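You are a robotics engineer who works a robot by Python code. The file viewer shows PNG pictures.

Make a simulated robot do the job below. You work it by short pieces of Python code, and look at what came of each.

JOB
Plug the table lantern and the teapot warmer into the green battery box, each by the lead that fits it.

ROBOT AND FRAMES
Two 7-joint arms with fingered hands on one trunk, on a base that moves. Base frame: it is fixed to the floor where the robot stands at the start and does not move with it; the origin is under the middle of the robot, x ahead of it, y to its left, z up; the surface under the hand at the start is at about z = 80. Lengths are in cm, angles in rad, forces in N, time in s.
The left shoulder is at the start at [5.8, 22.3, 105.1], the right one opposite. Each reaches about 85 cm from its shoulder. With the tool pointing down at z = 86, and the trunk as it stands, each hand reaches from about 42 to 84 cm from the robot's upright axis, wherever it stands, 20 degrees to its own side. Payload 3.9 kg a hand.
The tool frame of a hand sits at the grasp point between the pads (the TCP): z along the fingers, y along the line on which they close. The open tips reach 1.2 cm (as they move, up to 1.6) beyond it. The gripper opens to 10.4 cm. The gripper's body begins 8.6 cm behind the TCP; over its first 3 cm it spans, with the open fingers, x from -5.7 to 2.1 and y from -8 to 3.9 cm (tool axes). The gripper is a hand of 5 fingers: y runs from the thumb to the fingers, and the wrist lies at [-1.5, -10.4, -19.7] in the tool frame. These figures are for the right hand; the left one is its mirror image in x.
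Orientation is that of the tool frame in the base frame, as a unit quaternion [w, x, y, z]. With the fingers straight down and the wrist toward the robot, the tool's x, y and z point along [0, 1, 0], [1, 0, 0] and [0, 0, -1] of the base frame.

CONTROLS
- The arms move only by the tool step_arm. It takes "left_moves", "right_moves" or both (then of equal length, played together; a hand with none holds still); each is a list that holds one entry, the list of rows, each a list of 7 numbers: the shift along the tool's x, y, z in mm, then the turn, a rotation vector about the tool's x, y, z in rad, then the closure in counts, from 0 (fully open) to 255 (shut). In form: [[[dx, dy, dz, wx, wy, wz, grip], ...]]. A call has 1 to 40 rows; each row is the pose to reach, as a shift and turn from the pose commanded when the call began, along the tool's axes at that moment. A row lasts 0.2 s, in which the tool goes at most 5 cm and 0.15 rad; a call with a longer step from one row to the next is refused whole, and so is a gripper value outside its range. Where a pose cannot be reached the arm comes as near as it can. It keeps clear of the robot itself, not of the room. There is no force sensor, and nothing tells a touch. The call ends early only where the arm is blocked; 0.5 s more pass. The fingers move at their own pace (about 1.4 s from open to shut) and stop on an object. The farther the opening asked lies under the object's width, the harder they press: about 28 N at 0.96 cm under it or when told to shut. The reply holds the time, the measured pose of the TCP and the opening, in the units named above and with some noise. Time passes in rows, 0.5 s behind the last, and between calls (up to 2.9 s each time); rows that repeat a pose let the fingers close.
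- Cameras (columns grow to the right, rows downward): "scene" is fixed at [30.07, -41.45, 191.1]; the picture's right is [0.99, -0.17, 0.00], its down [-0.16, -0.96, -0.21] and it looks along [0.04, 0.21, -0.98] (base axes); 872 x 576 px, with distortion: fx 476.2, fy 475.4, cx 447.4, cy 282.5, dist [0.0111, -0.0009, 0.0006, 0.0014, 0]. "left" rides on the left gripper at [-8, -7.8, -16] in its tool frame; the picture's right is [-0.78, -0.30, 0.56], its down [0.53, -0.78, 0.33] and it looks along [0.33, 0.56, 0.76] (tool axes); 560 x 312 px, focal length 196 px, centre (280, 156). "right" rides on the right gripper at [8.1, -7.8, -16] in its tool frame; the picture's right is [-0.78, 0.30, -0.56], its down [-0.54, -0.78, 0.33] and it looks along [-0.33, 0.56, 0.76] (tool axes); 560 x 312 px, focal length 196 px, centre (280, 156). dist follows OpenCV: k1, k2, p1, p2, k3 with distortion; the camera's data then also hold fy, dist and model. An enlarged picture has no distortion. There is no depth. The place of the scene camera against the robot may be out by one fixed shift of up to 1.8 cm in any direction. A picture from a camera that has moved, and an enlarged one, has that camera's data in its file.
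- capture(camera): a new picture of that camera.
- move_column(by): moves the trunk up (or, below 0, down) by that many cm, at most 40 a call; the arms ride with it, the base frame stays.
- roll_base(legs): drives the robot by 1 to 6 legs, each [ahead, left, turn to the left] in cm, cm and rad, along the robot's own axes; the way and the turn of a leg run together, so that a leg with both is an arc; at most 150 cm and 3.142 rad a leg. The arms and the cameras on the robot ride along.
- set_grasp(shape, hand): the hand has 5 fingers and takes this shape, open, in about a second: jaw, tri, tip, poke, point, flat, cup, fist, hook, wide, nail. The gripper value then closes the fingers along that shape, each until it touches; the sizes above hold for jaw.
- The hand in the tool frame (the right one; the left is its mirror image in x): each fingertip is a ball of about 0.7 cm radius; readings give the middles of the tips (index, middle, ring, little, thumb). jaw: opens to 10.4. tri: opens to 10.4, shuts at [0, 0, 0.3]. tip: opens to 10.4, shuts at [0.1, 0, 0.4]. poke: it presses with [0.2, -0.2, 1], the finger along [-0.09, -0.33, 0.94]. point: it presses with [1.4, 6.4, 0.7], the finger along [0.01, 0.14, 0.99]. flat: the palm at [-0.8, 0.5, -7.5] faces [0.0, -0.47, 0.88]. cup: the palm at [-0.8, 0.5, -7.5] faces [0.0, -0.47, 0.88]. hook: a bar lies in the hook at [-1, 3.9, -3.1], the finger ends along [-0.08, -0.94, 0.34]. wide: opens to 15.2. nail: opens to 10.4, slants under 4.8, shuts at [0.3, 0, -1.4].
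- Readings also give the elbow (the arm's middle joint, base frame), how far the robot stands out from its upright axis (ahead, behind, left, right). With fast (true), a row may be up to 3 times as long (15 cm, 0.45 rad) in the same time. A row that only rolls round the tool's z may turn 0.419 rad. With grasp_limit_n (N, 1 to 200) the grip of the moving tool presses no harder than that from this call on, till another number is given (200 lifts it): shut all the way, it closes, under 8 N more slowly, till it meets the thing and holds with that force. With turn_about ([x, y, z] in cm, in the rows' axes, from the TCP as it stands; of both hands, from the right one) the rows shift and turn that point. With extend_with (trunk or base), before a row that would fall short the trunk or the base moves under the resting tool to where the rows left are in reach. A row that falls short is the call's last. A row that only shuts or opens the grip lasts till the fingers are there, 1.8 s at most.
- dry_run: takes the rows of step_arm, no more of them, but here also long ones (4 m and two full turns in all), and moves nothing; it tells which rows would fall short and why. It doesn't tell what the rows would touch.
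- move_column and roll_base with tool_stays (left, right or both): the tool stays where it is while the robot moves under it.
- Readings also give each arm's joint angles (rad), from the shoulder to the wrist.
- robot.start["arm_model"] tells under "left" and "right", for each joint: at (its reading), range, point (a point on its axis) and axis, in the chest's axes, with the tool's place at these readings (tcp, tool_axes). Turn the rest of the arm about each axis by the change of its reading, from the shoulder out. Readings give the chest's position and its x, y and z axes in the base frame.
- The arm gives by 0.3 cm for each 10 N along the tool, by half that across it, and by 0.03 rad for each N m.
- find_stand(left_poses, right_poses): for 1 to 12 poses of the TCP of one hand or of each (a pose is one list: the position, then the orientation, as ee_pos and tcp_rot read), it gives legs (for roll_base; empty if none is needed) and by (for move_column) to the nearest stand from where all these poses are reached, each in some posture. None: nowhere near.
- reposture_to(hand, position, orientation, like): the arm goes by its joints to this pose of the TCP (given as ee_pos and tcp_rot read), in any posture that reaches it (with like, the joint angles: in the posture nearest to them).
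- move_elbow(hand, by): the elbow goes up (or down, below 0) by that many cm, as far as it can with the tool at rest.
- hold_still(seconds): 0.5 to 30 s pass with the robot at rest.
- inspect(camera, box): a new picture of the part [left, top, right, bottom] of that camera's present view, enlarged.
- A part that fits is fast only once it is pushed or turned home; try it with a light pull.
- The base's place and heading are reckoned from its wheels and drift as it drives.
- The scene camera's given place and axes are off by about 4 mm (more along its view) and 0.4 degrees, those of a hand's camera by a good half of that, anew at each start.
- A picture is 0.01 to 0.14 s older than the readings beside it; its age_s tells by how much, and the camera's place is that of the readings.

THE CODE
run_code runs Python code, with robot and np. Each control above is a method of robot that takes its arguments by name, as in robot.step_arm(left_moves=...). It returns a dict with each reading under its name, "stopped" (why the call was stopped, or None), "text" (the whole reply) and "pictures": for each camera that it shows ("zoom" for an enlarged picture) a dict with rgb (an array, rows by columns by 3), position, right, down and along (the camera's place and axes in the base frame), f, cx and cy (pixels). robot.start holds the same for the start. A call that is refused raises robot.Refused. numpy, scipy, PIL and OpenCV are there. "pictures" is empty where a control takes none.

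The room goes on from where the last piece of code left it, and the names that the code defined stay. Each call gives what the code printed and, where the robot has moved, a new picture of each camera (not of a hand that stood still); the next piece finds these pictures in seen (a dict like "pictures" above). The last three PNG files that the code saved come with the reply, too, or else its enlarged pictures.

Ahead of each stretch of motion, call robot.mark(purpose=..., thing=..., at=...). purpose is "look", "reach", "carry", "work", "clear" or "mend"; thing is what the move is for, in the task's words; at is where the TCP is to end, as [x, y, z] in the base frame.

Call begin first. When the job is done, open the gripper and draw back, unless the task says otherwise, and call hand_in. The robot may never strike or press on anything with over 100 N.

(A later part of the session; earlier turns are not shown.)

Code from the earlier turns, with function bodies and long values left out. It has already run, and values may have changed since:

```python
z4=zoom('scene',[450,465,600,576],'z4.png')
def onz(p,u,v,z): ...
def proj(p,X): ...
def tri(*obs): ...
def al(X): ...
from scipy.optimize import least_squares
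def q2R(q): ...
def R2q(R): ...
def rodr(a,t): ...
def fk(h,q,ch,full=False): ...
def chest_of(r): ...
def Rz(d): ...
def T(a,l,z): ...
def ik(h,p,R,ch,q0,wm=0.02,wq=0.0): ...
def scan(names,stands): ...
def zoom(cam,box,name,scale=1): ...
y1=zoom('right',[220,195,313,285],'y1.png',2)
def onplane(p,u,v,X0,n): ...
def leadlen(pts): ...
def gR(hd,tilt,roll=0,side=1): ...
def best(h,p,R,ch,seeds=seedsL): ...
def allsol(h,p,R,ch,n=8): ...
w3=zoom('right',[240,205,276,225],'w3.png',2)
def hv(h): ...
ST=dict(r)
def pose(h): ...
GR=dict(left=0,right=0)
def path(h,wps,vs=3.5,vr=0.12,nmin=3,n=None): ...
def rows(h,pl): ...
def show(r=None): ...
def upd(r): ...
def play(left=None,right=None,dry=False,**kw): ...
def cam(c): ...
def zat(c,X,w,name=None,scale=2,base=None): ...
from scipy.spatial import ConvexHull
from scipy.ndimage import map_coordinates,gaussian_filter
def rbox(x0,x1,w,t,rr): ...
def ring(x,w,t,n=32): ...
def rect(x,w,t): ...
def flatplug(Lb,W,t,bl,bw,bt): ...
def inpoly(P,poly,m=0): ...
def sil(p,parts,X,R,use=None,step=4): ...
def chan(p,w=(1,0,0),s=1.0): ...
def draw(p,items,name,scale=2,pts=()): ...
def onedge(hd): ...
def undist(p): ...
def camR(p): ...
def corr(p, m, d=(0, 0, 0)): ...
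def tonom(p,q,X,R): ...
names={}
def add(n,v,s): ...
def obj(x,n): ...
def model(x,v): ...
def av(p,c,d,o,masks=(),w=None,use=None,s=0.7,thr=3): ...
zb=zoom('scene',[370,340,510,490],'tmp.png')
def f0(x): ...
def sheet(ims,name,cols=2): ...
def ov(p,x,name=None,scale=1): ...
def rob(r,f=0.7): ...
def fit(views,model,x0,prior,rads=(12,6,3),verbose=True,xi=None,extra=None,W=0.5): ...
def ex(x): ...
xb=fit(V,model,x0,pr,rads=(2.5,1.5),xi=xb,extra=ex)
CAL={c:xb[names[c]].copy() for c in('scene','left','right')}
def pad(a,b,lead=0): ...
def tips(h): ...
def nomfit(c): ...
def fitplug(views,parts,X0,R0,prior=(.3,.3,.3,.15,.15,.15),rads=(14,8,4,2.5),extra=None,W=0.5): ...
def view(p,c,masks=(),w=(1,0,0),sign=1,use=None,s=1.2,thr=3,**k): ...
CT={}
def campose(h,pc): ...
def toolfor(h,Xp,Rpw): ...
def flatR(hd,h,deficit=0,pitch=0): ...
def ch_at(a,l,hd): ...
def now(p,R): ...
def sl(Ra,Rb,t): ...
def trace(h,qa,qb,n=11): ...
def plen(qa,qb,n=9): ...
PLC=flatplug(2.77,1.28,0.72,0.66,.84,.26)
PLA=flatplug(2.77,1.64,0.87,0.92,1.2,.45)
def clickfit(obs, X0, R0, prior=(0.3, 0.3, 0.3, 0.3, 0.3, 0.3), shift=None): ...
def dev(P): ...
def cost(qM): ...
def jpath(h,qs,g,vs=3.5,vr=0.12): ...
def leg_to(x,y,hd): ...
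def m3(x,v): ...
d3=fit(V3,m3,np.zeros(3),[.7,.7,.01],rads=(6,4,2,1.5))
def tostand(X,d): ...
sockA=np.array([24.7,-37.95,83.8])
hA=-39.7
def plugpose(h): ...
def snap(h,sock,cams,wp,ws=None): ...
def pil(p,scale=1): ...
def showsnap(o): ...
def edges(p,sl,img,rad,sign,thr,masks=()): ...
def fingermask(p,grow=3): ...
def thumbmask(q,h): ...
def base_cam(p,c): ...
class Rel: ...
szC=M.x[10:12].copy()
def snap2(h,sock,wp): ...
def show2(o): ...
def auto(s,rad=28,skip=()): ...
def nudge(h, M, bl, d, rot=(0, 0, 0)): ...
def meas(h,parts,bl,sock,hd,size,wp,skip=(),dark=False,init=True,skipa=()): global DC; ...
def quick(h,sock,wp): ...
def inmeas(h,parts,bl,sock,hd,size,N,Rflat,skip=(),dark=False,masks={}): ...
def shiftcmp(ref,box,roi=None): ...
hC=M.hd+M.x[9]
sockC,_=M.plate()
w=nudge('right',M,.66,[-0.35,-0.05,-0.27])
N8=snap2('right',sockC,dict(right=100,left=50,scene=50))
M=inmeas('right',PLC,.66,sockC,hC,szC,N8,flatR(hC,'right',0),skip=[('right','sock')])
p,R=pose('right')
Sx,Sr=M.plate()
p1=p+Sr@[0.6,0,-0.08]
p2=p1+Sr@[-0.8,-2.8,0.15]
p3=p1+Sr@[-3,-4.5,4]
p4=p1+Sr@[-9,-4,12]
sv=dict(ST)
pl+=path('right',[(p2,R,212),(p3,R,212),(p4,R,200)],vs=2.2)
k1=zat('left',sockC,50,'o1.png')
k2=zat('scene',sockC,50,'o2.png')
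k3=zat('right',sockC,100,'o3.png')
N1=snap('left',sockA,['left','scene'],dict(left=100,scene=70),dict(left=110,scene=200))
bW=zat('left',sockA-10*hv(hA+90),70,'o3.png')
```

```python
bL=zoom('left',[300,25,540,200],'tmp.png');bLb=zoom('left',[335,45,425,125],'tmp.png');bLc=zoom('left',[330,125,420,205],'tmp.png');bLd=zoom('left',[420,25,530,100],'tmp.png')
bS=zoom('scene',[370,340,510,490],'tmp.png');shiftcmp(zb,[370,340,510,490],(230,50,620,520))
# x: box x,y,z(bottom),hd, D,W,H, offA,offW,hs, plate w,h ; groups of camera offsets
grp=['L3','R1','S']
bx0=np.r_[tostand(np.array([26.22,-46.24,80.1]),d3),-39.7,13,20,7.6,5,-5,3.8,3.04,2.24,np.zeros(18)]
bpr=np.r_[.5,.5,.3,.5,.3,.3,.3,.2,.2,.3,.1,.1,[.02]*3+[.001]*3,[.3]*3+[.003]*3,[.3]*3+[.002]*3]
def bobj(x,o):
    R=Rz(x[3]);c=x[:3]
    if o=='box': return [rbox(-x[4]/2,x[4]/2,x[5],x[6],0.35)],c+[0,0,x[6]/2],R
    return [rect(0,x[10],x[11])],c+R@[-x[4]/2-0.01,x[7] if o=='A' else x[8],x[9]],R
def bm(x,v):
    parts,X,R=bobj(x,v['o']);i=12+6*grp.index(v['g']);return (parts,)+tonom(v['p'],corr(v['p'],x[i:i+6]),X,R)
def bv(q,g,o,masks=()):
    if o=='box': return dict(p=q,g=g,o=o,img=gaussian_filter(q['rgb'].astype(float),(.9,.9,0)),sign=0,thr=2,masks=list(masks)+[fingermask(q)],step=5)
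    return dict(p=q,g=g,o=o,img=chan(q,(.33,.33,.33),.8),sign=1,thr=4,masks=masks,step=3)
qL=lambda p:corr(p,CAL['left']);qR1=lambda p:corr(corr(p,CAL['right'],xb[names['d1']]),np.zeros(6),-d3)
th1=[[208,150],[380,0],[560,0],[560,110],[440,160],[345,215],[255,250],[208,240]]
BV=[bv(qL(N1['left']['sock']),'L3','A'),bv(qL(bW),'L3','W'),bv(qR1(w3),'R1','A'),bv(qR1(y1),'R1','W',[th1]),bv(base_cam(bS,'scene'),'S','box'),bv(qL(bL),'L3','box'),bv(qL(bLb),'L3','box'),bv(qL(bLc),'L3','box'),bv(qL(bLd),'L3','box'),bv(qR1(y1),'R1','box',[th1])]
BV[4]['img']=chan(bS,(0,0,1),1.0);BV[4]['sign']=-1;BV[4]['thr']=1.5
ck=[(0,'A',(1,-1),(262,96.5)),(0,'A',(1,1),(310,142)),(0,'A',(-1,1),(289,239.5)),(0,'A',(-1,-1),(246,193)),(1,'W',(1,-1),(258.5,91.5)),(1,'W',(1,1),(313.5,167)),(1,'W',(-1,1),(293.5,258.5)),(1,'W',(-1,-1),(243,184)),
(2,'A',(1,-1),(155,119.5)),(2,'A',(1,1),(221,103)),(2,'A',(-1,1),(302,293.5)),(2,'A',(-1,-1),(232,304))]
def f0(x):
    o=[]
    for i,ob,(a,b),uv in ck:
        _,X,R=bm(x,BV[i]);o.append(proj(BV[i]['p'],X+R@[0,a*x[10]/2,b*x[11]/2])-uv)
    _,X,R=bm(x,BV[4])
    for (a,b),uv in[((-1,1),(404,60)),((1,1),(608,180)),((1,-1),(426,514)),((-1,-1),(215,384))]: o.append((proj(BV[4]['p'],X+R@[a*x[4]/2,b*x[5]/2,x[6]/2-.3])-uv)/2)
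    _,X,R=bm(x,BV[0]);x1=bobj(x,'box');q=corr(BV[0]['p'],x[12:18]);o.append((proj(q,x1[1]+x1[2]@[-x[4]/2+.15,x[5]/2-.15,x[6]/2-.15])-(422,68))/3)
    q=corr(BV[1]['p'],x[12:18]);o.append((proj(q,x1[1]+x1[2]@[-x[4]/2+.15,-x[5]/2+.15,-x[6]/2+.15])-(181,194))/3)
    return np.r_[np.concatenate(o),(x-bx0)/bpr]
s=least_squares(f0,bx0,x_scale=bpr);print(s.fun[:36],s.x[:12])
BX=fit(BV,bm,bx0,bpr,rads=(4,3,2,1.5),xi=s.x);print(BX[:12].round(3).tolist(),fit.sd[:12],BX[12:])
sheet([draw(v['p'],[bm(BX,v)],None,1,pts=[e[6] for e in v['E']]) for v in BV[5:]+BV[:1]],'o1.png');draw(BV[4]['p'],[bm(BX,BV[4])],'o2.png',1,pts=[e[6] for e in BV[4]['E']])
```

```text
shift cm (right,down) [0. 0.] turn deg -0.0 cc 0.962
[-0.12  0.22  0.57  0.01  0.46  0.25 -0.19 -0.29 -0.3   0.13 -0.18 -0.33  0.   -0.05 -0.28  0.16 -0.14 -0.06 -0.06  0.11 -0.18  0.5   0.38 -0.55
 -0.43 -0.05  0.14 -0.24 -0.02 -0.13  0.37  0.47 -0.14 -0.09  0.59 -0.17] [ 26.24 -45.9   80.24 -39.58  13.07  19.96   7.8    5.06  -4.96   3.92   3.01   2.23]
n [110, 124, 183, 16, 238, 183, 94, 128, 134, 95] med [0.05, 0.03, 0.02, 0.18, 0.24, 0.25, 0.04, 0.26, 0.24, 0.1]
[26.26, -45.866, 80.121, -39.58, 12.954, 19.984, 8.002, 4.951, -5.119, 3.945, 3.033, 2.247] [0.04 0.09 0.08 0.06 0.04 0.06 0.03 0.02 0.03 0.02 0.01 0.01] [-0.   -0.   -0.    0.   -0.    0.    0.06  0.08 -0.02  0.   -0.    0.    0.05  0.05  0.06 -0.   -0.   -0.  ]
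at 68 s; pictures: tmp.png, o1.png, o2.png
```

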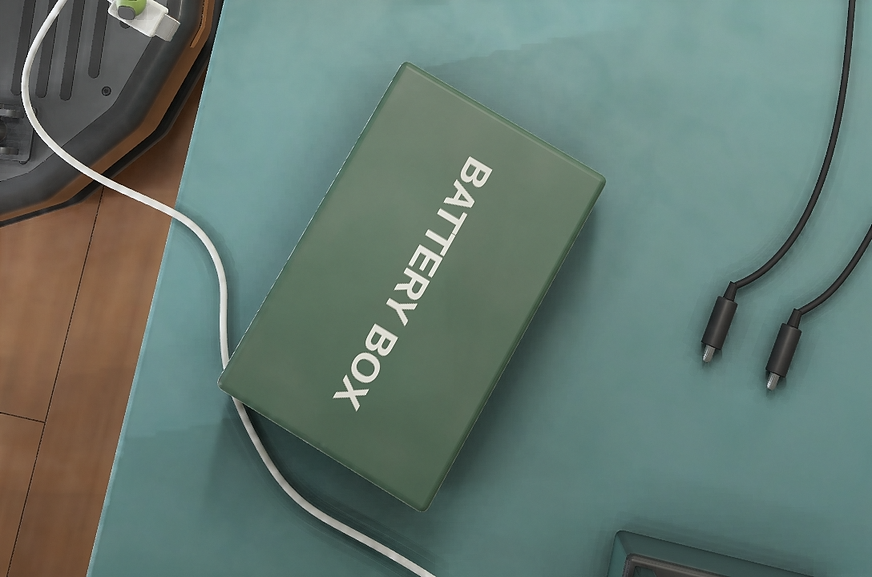

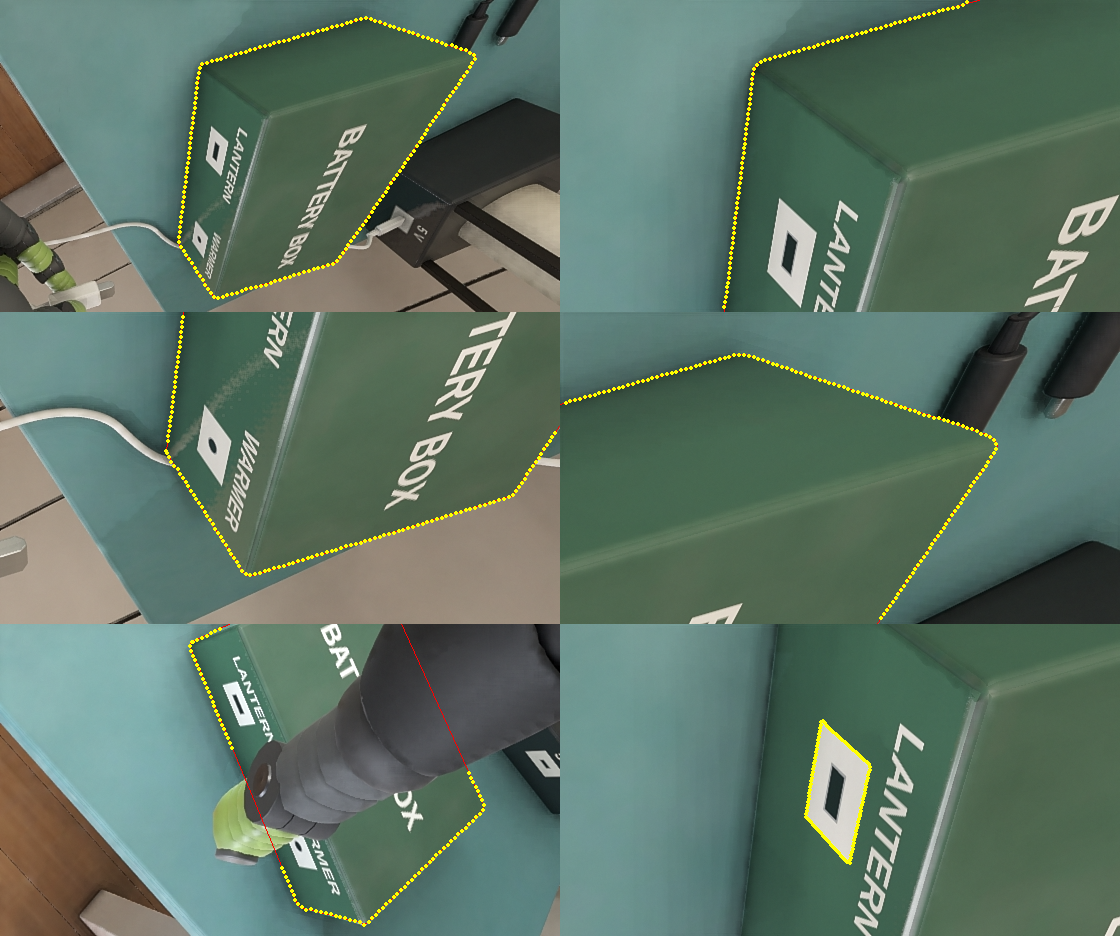

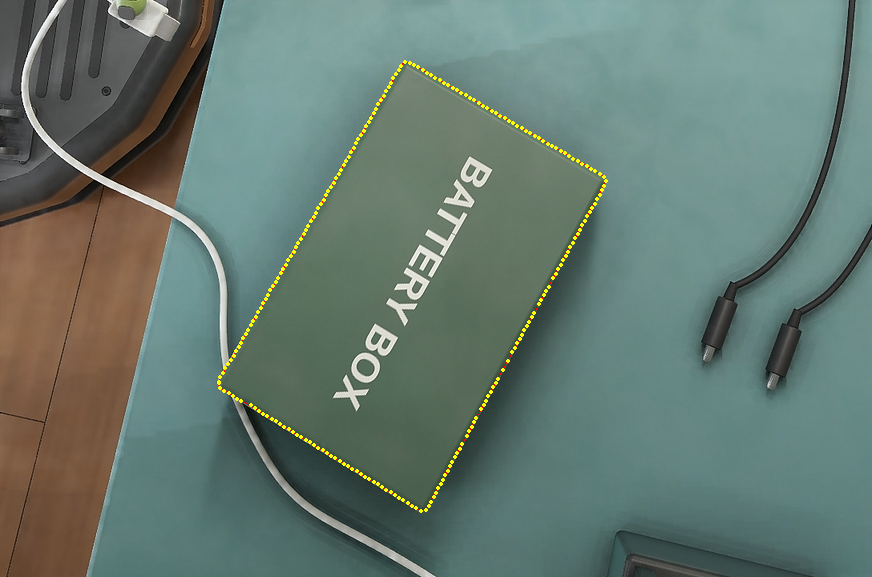

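```python
def sparts(s,c,x): return s.body[c][0] if c in getattr(s,'body',{}) else [rect(0,x[10],x[11])]
def _model(s,x,v):
    X,R=s.plug(x) if v['k']=='plug' else s.plate(x);parts=s.parts if v['k']=='plug' else sparts(s,v['c'],x)
    return (parts,)+tonom(v['p'],s.cm(x,v['c'],v['k']),X,R)
def _refine(s,rads=(5,3,2),skip=(),masks={},use=(0,1)):
    s.V=[]
    for c in s.cams:
        for k in('plug','sock'):
            if (c,k) in skip: continue
            q=s.q[c,k];mk=list(masks.get((c,k),[]))+[fingermask(q)]
            if k=='plug':
                s.V.append(dict(p=q,c=c,k=k,img=gaussian_filter(q['rgb'].astype(float),(.8,.8,0)),sign=0,thr=getattr(s,'thr',4),use=list(use),step=3,masks=mk+[thumbmask(s.cm(s.x,c,k),s.h)]+([lambda u,pl=bodypoly(s,c,k):inpoly([u],pl,3)[0]] if c in getattr(s,'body',{}) else[])))
            elif c in getattr(s,'body',{}):
                s.V.append(dict(p=q,c=c,k=k,img=chan(q,s.body[c][2],1.0),sign=s.body[c][1],thr=1.5,step=4,masks=mk))
            else:
                X,R=s.plug();occ=[]
                for pt in s.parts: uv=proj(s.cm(s.x,c,k),pt@R.T+X);uv=uv[ConvexHull(uv).vertices];occ.append(uv.mean(0)+(uv-uv.mean(0))*1.15)
                s.V.append(dict(p=q,c=c,k=k,img=chan(q,getattr(s,'pw',(.33,.33,.33)),.8),sign=1,thr=getattr(s,'pthr',3),step=3,masks=mk+occ+[thumbmask(s.cm(s.x,c,k),s.h)]))
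    s.x=fit(s.V,s.model,s.x0,s.pr,rads=rads,xi=s.x)
def bodypoly(s,c,k):
    X,R=s.plate();uv=proj(s.cm(s.x,c,k),s.body[c][0][0]@R.T+X);return uv[ConvexHull(uv).vertices]
def _draw(s,ks=('plug','sock')):
    for i,c in enumerate(s.cams):
        ims=[]
        for k in ks:
            vs=[v for v in getattr(s,'V',[]) if v['c']==c and (v['k']==k or s.N[c]['plug'] is s.N[c]['sock'])]
            ims.append(draw(s.cm(s.x,c,k),[(s.parts,)+s.plug(),([rect(0,*s.x[10:12])]+(s.body[c][0] if c in getattr(s,'body',{}) else[]),)+s.plate()],None,1 if c=='scene' else 2,pts=[e[6] for v in vs for e in v['E']]))
        sheet(ims,'o%d.png'%(i+1),1)
Rel.model=_model;Rel.refine=_refine;Rel.draw=_draw
def boxbody(off): return {'scene':([rbox(0.03,13.0,20,8,0.35)+[0,-off,0]],-1,(0,0,1))}
sockA=bobj(BX,'A')[1];hA=BX[3];szP=np.array([3.035,2.245])
N1['scene']['sock']=bS
M=Rel(N1,'left',PLA,sockA,hA,szP,dc={'scene':BX[24:30]});M.body=boxbody(5);M.pr[10:12]=.01
print(M.plug()[1])
M.clicks([('left','plug',(0,.6,.225),(324,104)),('left','plug',(0,.6,-.225),(332.5,131)),('left','plug',(0,-.6,.225),(338,160)),('left','sock',(0,0,0),(275.5,168.5)),
('scene','plug',(0,.6,.225),(522,325)),('scene','plug',(0,-.6,.225),(487,390)),('scene','plug',(-3.77,0,0),(306,242)),('scene','sock',(0.03,5,3.7),(404,60))] if M.plug()[1][2,2]>0 else [])
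M.refine(rads=(8,5,3,2,1.5));M.report(.92);M.draw()
```

```text
[[ 0.77  0.63 -0.07]
 [-0.64  0.77 -0.08]
 [-0.    0.11  0.99]]
click res [  6.42   8.9   -8.06 -12.68   3.49   1.87  -1.52   1.62  -0.77   0.15  -2.3   -0.47   0.23   0.41   5.17  -0.96]
n [55, 111, 104, 175] med [0.72, 0.19, 0.7, 0.16]
socket [ 24.35 -37.76  84.24] -39.65 size [3.03 2.24] | tip (ahead,left,up) [-10.96   1.04   8.83] front [-11.8    1.06   9.19] yaw -1.0 pitch up -23.2 roll(left side up) -9.7
in hand [-2.02 -0.65  0.14] [-0.79  0.35  0.51] [-0.46 -0.88 -0.11] cam shifts [array([0.01, 0.01, 0.04]), array([ 0.32, -0.72, -0.06])]
at 68 s; pictures: o1.png, o2.png
```

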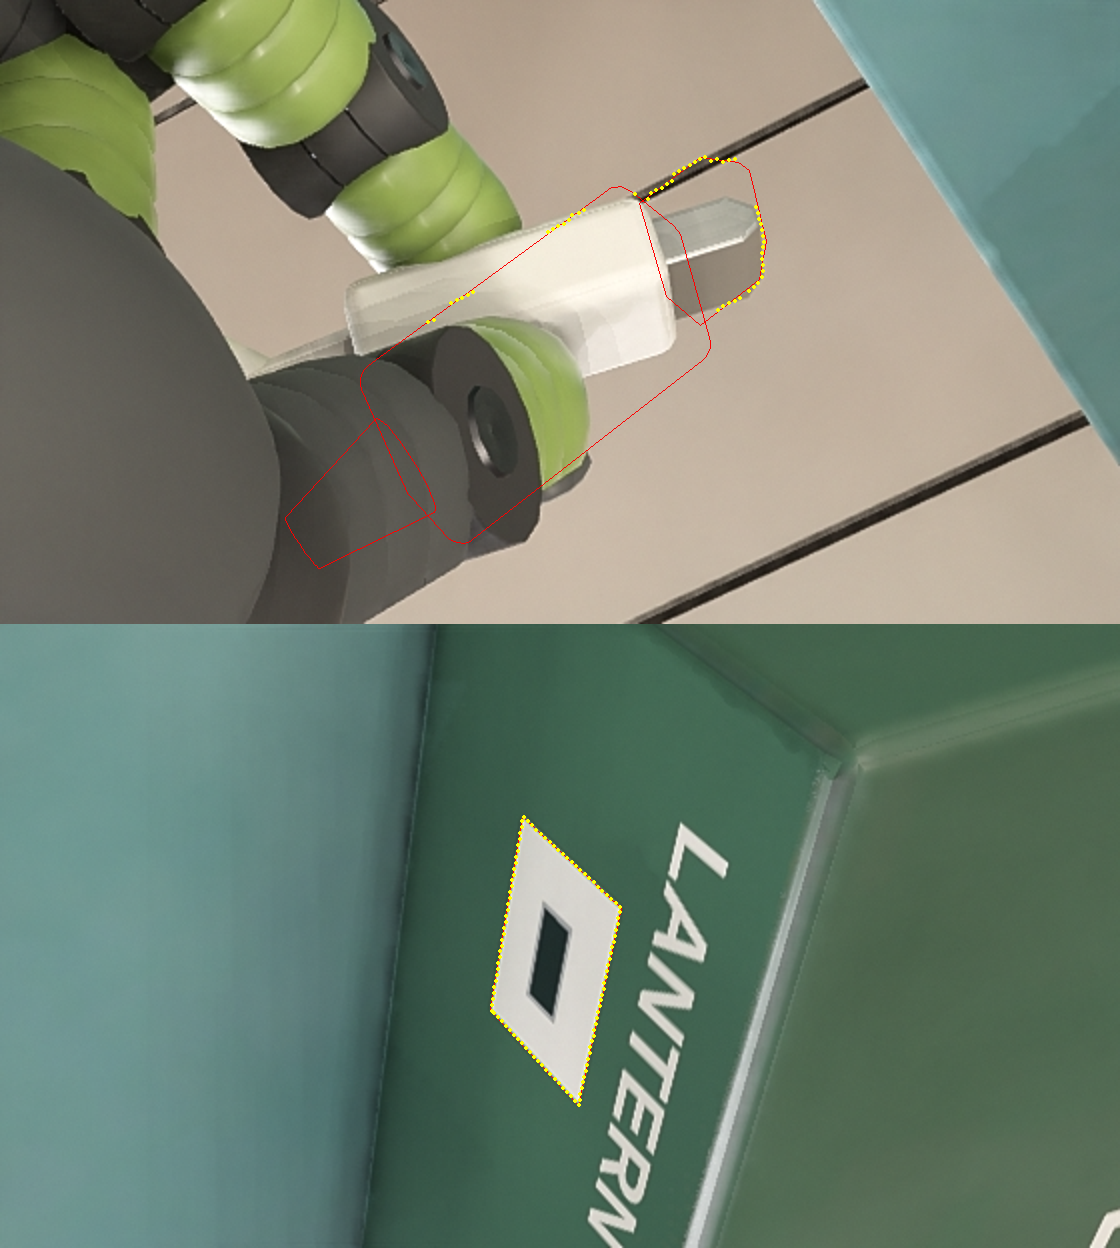

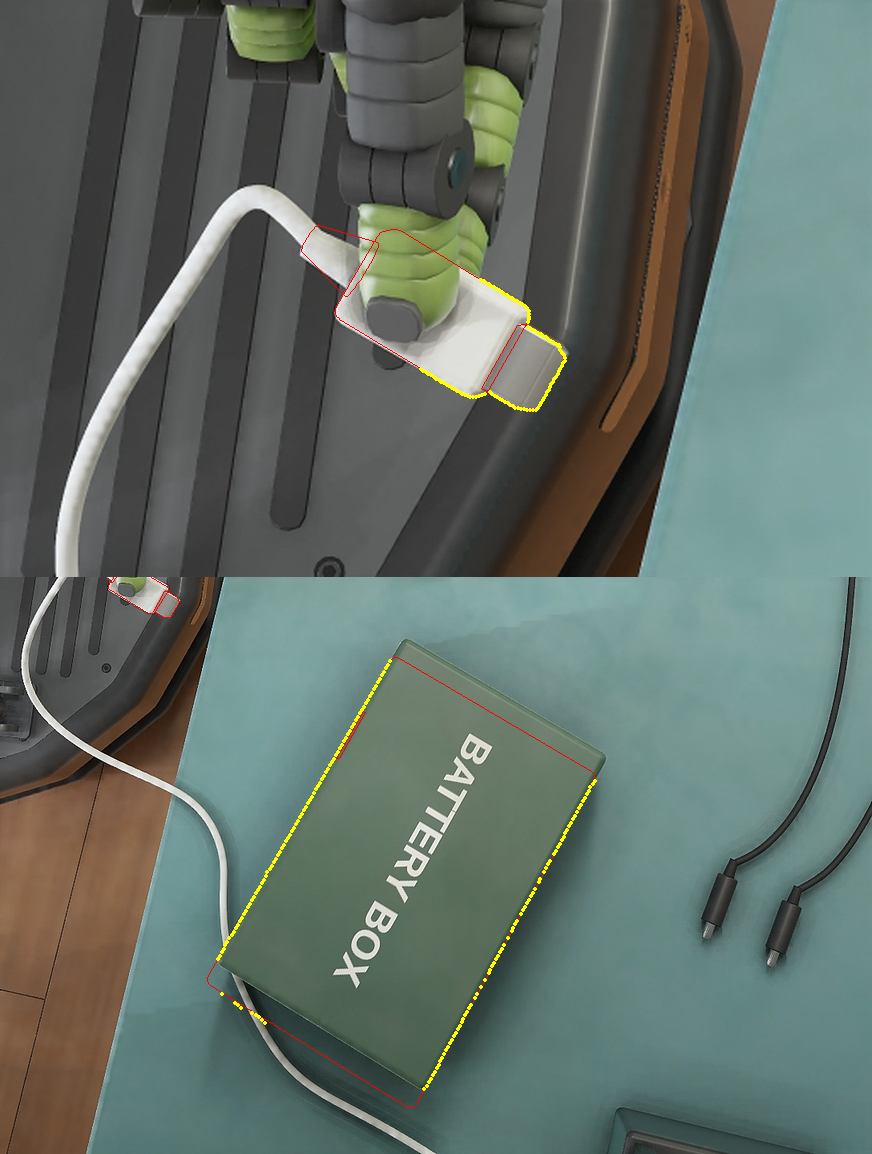

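```python
M=Rel(N1,'left',PLA,sockA,hA,szP,dc={'scene':BX[24:30]});M.body=boxbody(5);M.pr[10:12]=.01
M.clicks([('left','plug',(0,.6,-.225),(324,104)),('left','plug',(0,.6,.225),(332.5,131)),('left','plug',(0,-.6,.225),(338,160)),('left','plug',(-2.72,.77,-.38),(176,143)),('left','sock',(0,0,0),(275.5,168.5)),
('scene','plug',(0,.6,.225),(522,325)),('scene','plug',(0,-.6,.225),(487,390)),('scene','plug',(-3.77,0,0),(306,242)),('scene','sock',(0.03,5/1.5175,3.7/1.1225),(404,60))])
M.refine(rads=(8,5,3,2,1.5));M.report(.92);M.draw()
```

```text
click res [ 0.4   1.26  0.57 -1.56  0.08 -0.46 -0.99  0.75 -0.05  0.05 -0.34 -0.2  -1.36 -0.66  1.62  0.89  0.17 -0.02]
n [99, 110, 129, 296] med [0.22, 0.04, 0.21, 0.22]
socket [ 24.42 -37.92  84.08] -39.69 size [3.03 2.25] | tip (ahead,left,up) [-10.97  -0.09   8.61] front [-11.89  -0.1    8.61] yaw 0.7 pitch up 0.3 roll(left side up) 5.7
in hand [-1.48 -0.1   1.36] [-0.89 -0.05  0.46] [ 0.02 -1.   -0.07] cam shifts [array([-0.  ,  0.  , -0.01]), array([0.05, 0.09, 0.01])]
at 68 s; pictures: o1.png, o2.png
```

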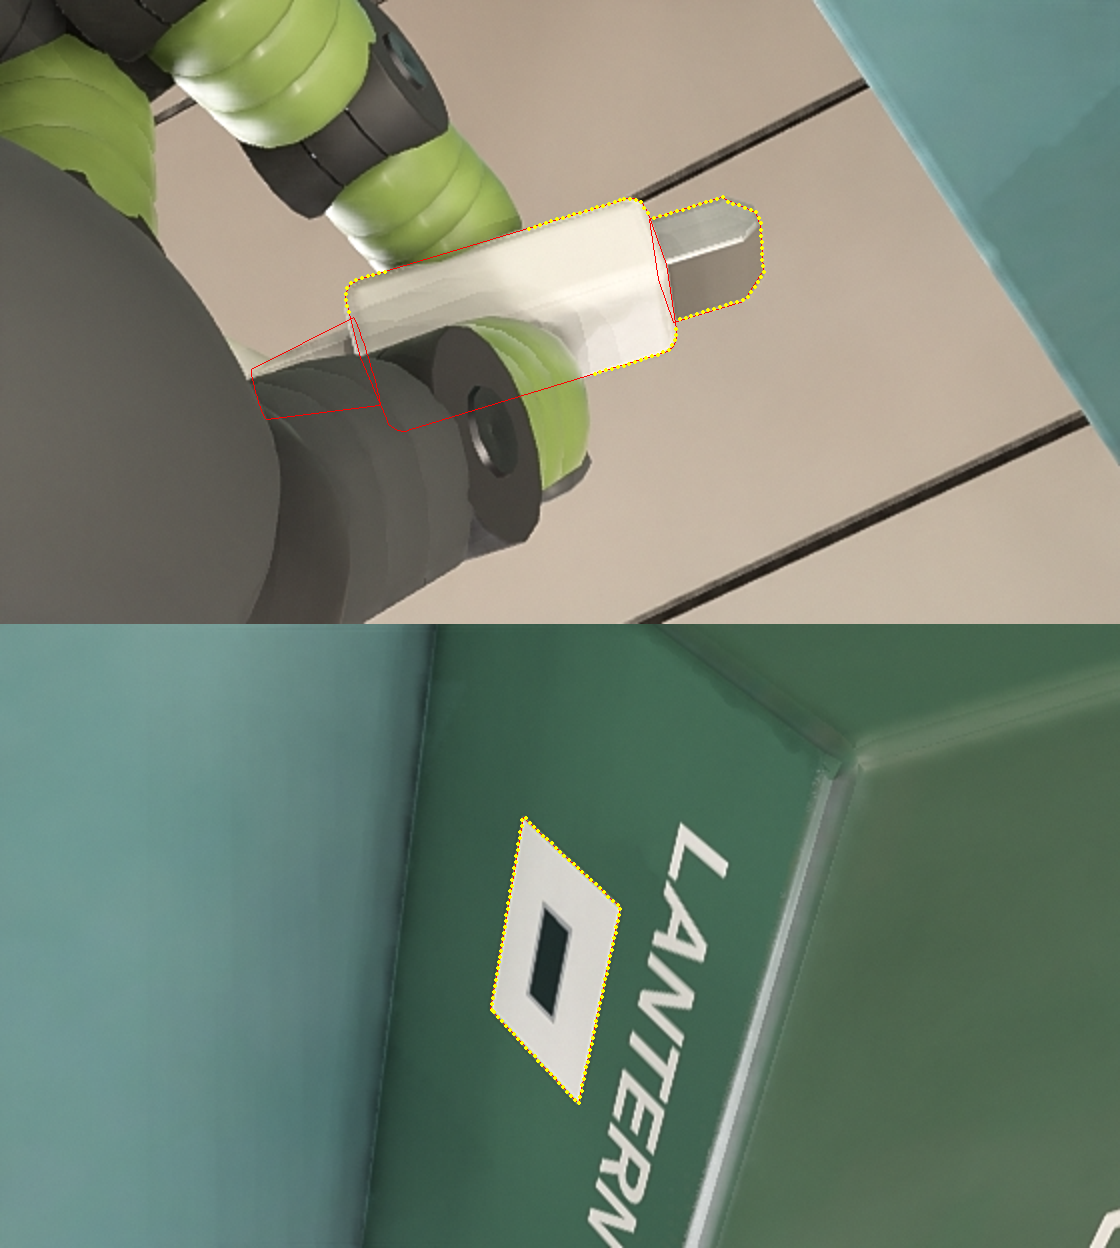

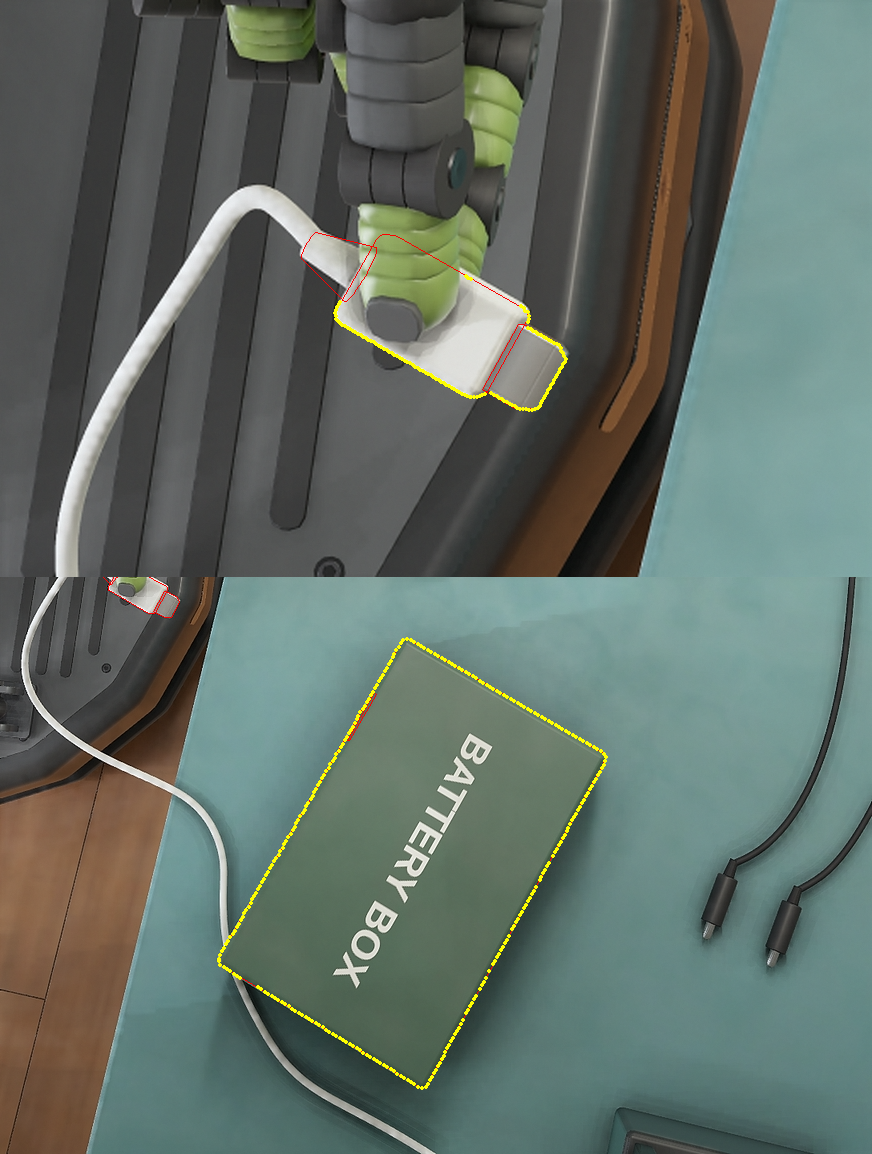

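```python
M.keep();sockA,_=M.plate();hA=M.hd+M.x[9];DC=M.dc()
w=toolfor('left',sockA-(0.92+0.6)*hv(hA),flatR(hA,'left',1.5));w1=toolfor('left',sockA-5*hv(hA)+[0,0,0.8],flatR(hA,'left',2.5));w2=toolfor('left',sockA+0.8*hv(hA),flatR(hA,'left',0,4))
pl=path('left',[w1,w],vs=1.6);p,R=w
for P in [(1.1,4.1,-7.6),(-1.5,3.7,-7.8),(-1,3.3,-3.6),tuple(CT['left'][0])]: print(P,al(p+R@P))
t=robot.dry_run(left_moves=[rows('left',pl+[w2+(255,)])])['text'];print(t)
def measB(h,parts,bl,sock,hd,off,wp,skipa=(),skip=(),rads=(8,5,3,2,1.5),use=(0,1),dark=False,init=None):
    N=snap2(h,sock,wp);N['scene']['sock']=zoom('scene',[370,340,510,490],'tmp.png')
    M=Rel(N,h,parts,sock,hd,szP,dc=DC,**(init or {}));M.body=boxbody(off);M.pr[10:12]=.01;M.dark=dark
    M.auto(skip=tuple(skip)+tuple(skipa)+(('scene','sock'),));M.refine(rads=rads,skip=skip,use=use);M.report(bl);M.draw(('plug',));return M
if t.startswith('every'):
    robot.mark(purpose='carry',thing='white lead, wide plug to the battery box',at=list(w[0]))
    r=play(left=pl)
    M=measB('left',PLA,.92,sockA,hA,5,dict(left=110,scene=70),skipa=[('left','plug')])
```

```text
(1.1, 4.1, -7.6) [ 31.04 -17.2   80.75]
(-1.5, 3.7, -7.8) [ 33.59 -16.63  81.16]
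(-1, 3.3, -3.6) [ 33.76 -20.87  81.16]
(np.float64(-8.05), np.float64(-7.8), np.float64(-15.95)) [39.   -8.63 93.34]
every row is in reach
left fingertips at the last pose, as now bent (base frame): [[24.1, -37.1, 83.2], [24.5, -30.9, 85.0], [23.1, -29.9, 85.4], [22.0, -29.3, 85.8], [24.1, -37.2, 85.0]]
left rows 11 err [ 0.21 -0.   -0.08] [ 0.11 -0.18 -0.01]
["left joints allow a turn about the tool's z of: [0.175, -1.745]"]
clock 71.0; stopped None; 
left [22.3, -35.31, 84.03] [-0.072, 0.078, 0.736, -0.668] open 0.35 idx [-0.23, 0.8, 0.45] th [-0.02, -0.92, 0.27] 
   q [1.639, 0.246, -2.241, 1.665, 2.213, -0.099, 2.393] elbow [ 21.68  16.15 115.37]
right [21.19, -67.49, 96.02] [-0.614, 0.648, -0.39, 0.227] open 2.13 idx [-0.09, 1.76, 0.38] th [0.04, -1.87, 0.27] 
   q [1.611, 1.393, -1.766, 1.299, -0.709, 1.168, -1.192] elbow [  5.93 -68.87 115.23]
left sock [-5 -4] 0.96; scene plug [-9  7] 0.7; 
click res [ 0.01  0.01  0.02 -0.    0.01  0.01]
n [87, 118, 129, 295] med [0.53, 0.24, 0.43, 0.23]
socket [ 24.37 -37.89  83.98] -39.66 size [3.03 2.25] | tip (ahead,left,up) [-0.44 -0.08 -0.02] front [-1.36 -0.07 -0.02] yaw -0.3 pitch up 0.3 roll(left side up) 4.1
in hand [-1.33 -0.08  1.53] [-0.88 -0.05  0.46] [ 0.04 -1.   -0.04] cam shifts [array([ 0.  ,  0.  , -0.01]), array([0.01, 0.07, 0.11])]
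at 71 s; pictures: scene, left, tmp.png, o1.png, o2.png
```

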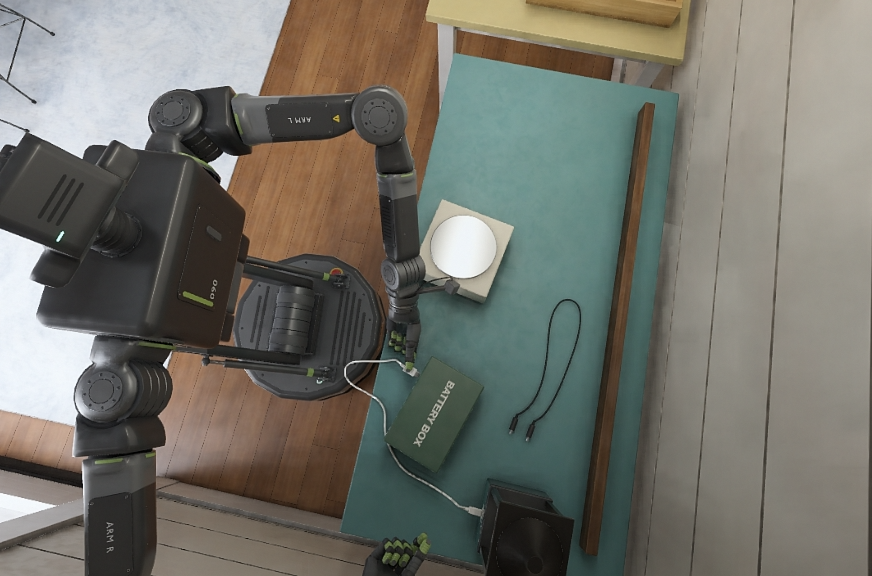

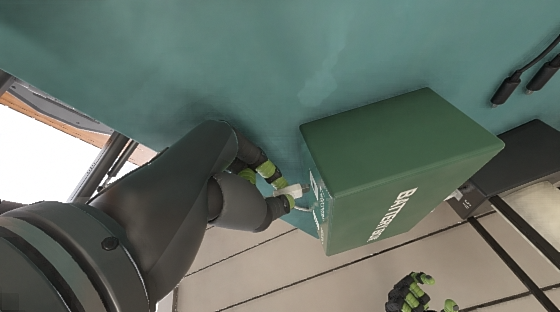

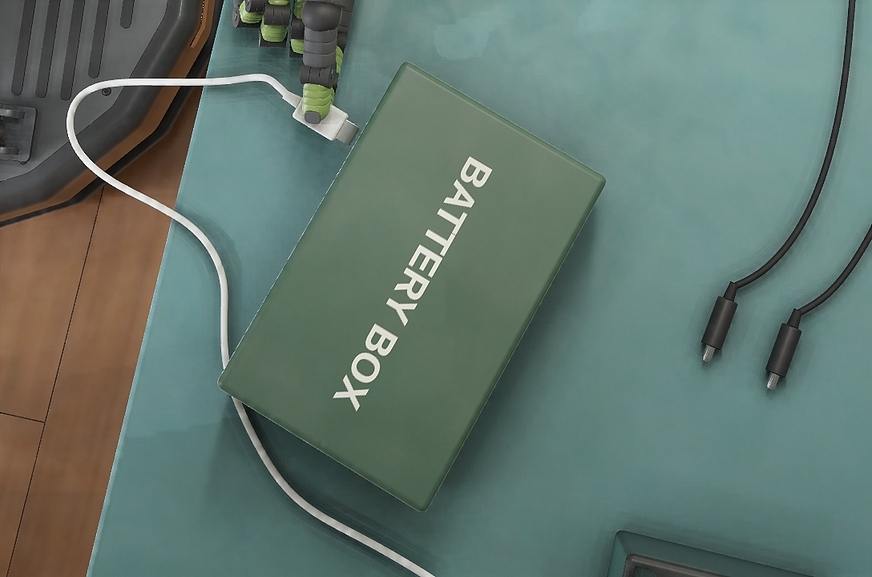

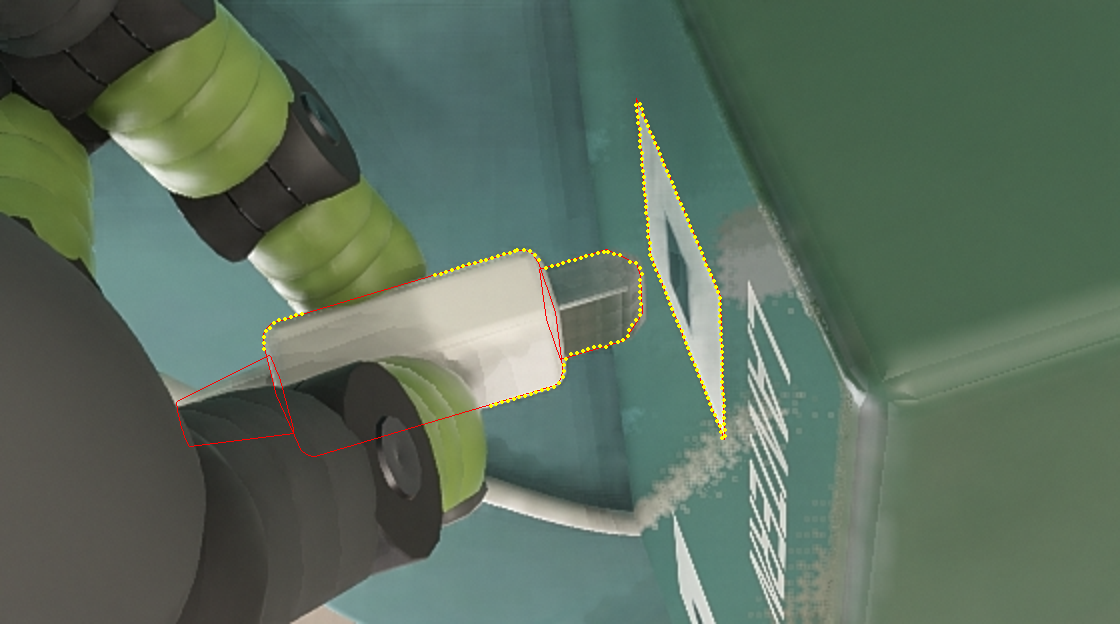

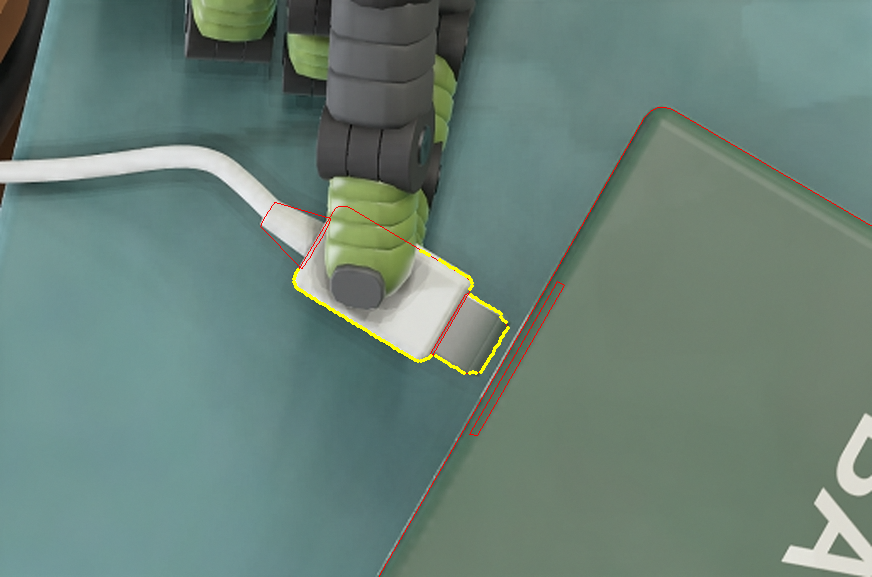

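```python
M.keep();sockA,_=M.plate();hA=M.hd+M.x[9];DC=M.dc()
w0=nudge('left',M,.92,[0.15,0.08,0.02],(-2,1,0));w1=nudge('left',M,.92,[0.7,0.08,0.02],(-2,1,0));w=nudge('left',M,.92,[1.15,0.08,0.08],(-2,2,0))
robot.mark(purpose='work',thing='white lead, wide plug into the battery box',at=list(w[0]))
r=play(left=path('left',[w0,w1,w],n=8))
shiftcmp(zb,[370,340,510,490],(380,50,620,520))
M=measB('left',PLA,.92,sockA,hA,5,dict(left=110,scene=70),skipa=[('left','plug')],use=(0,))
```

```text
left rows 8 err [-0.27  0.26 -0.04] [-0.25  0.11 -0.42]
["left joints allow a turn about the tool's z of: [0.349, -1.745]"]
clock 72.9; stopped None; 
left [22.97, -35.72, 84.14] [-0.093, 0.064, 0.731, -0.673] open 0.24 idx [-0.11, 0.86, 0.4] th [-0.02, -0.89, 0.33] 
   q [1.548, 0.286, -2.119, 1.6, 2.224, -0.225, 2.33] elbow [ 21.01  17.47 112.6 ]
right [21.03, -67.47, 95.96] [-0.614, 0.648, -0.39, 0.228] open 2.13 idx [-0.09, 1.76, 0.38] th [0.04, -1.87, 0.27] 
   q [1.609, 1.393, -1.766, 1.297, -0.709, 1.168, -1.194] elbow [  5.93 -68.87 115.23]
shift cm (right,down) [ 0. -0.] turn deg -0.05 cc 0.982
left sock [0 1] 0.84; scene plug [-6 -2] 0.69; 
click res [-0.   -0.   -0.01 -0.    0.03  0.02]
n [53, 81, 80, 299] med [0.23, 0.25, 0.49, 0.24]
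socket [ 24.43 -37.8   84.04] -39.65 size [3.03 2.25] | tip (ahead,left,up) [ 0.26 -0.03  0.05] front [-0.66 -0.01  0.06] yaw -1.1 pitch up -0.1 roll(left side up) 6.2
in hand [-1.28 -0.13  1.41] [-0.88 -0.08  0.47] [ 0.1  -0.99  0.02] cam shifts [array([0., 0., 0.]), array([ 0.03, -0.02,  0.1 ])]
at 73 s; pictures: scene, left, tmp.png, o1.png, o2.png
```

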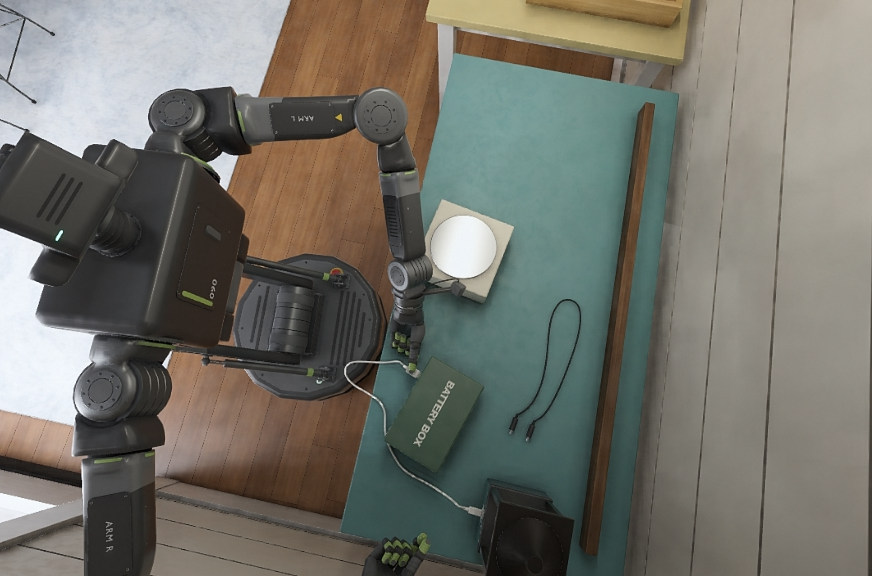

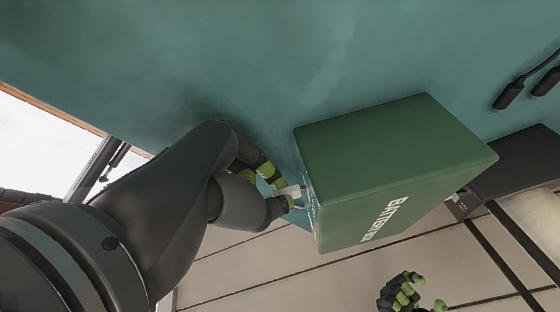

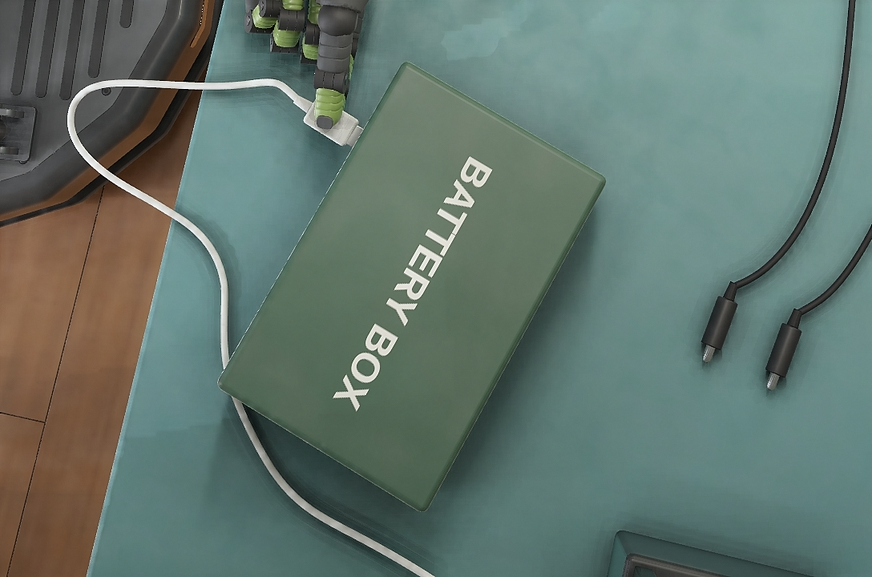

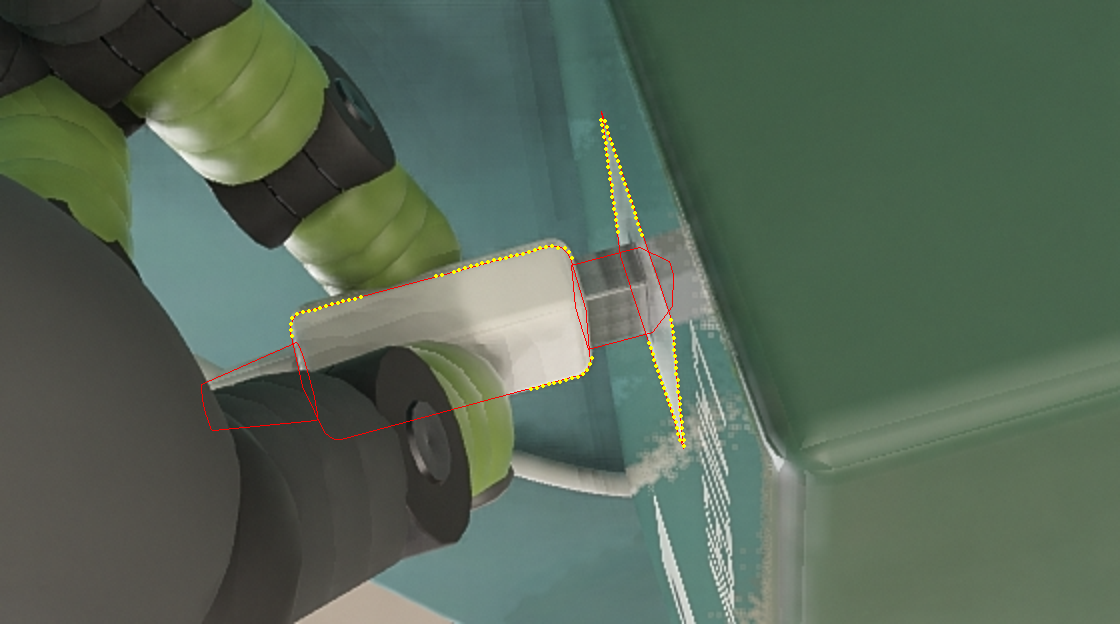

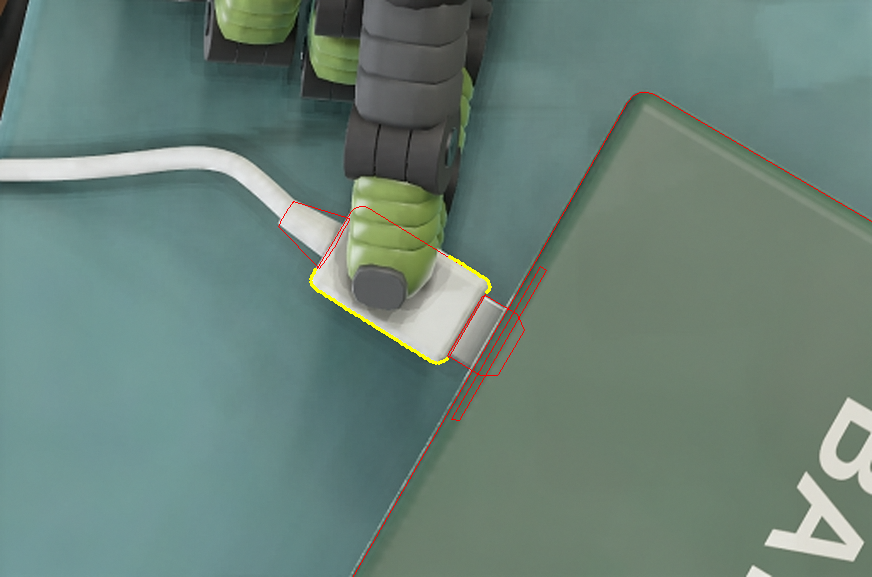

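```python
M.keep();sockA,_=M.plate();DC=M.dc()
w=nudge('left',M,.92,[1.1,0.0,0.03],(0,0.5,0))
r=play(left=path('left',[w],n=7))
shiftcmp(zb,[370,340,510,490],(380,50,620,520))
M=measB('left',PLA,.92,sockA,hA,5,dict(left=110,scene=70),skipa=[('left','plug')],use=(0,));show2(M.N)
```

```text
left rows 7 err [-0.35  0.04 -0.19] [0.4  0.19 0.01]
["left joints allow a turn about the tool's z of: [0.349, -1.745]"]
clock 74.4; stopped None; 
left [23.47, -36.38, 84.0] [-0.097, 0.06, 0.735, -0.669] open 0.25 idx [-0.11, 0.86, 0.4] th [0.18, -0.8, 0.22] 
   q [1.539, 0.272, -2.096, 1.559, 2.236, -0.271, 2.327] elbow [ 20.84  16.87 112.37]
right [20.98, -67.47, 95.97] [-0.614, 0.648, -0.389, 0.227] open 2.13 idx [-0.09, 1.76, 0.38] th [0.04, -1.87, 0.27] 
   q [1.609, 1.393, -1.766, 1.293, -0.707, 1.169, -1.197] elbow [  5.83 -68.92 115.39]
shift cm (right,down) [ 0. -0.] turn deg -0.04 cc 0.981
left sock [  9 -11] 0.45; scene plug [ -6 -14] 0.55; 
click res [-0.01  0.02 -0.01  0.01  0.04  0.02]
n [51, 52, 69, 295] med [0.46, 0.48, 0.32, 0.23]
socket [ 24.76 -37.75  83.83] -39.75 size [3.04 2.24] | tip (ahead,left,up) [ 0.75 -0.04  0.42] front [-0.17 -0.04  0.41] yaw -0.0 pitch up 1.0 roll(left side up) 3.2
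in hand [-1.38 -0.41  0.98] [-0.89 -0.11  0.45] [ 0.1  -0.99 -0.05] cam shifts [array([-0.  ,  0.01,  0.01]), array([ 0.26, -0.03,  0.27])]
at 74 s; pictures: scene, left, tmp.png, o1.png, o2.png
```

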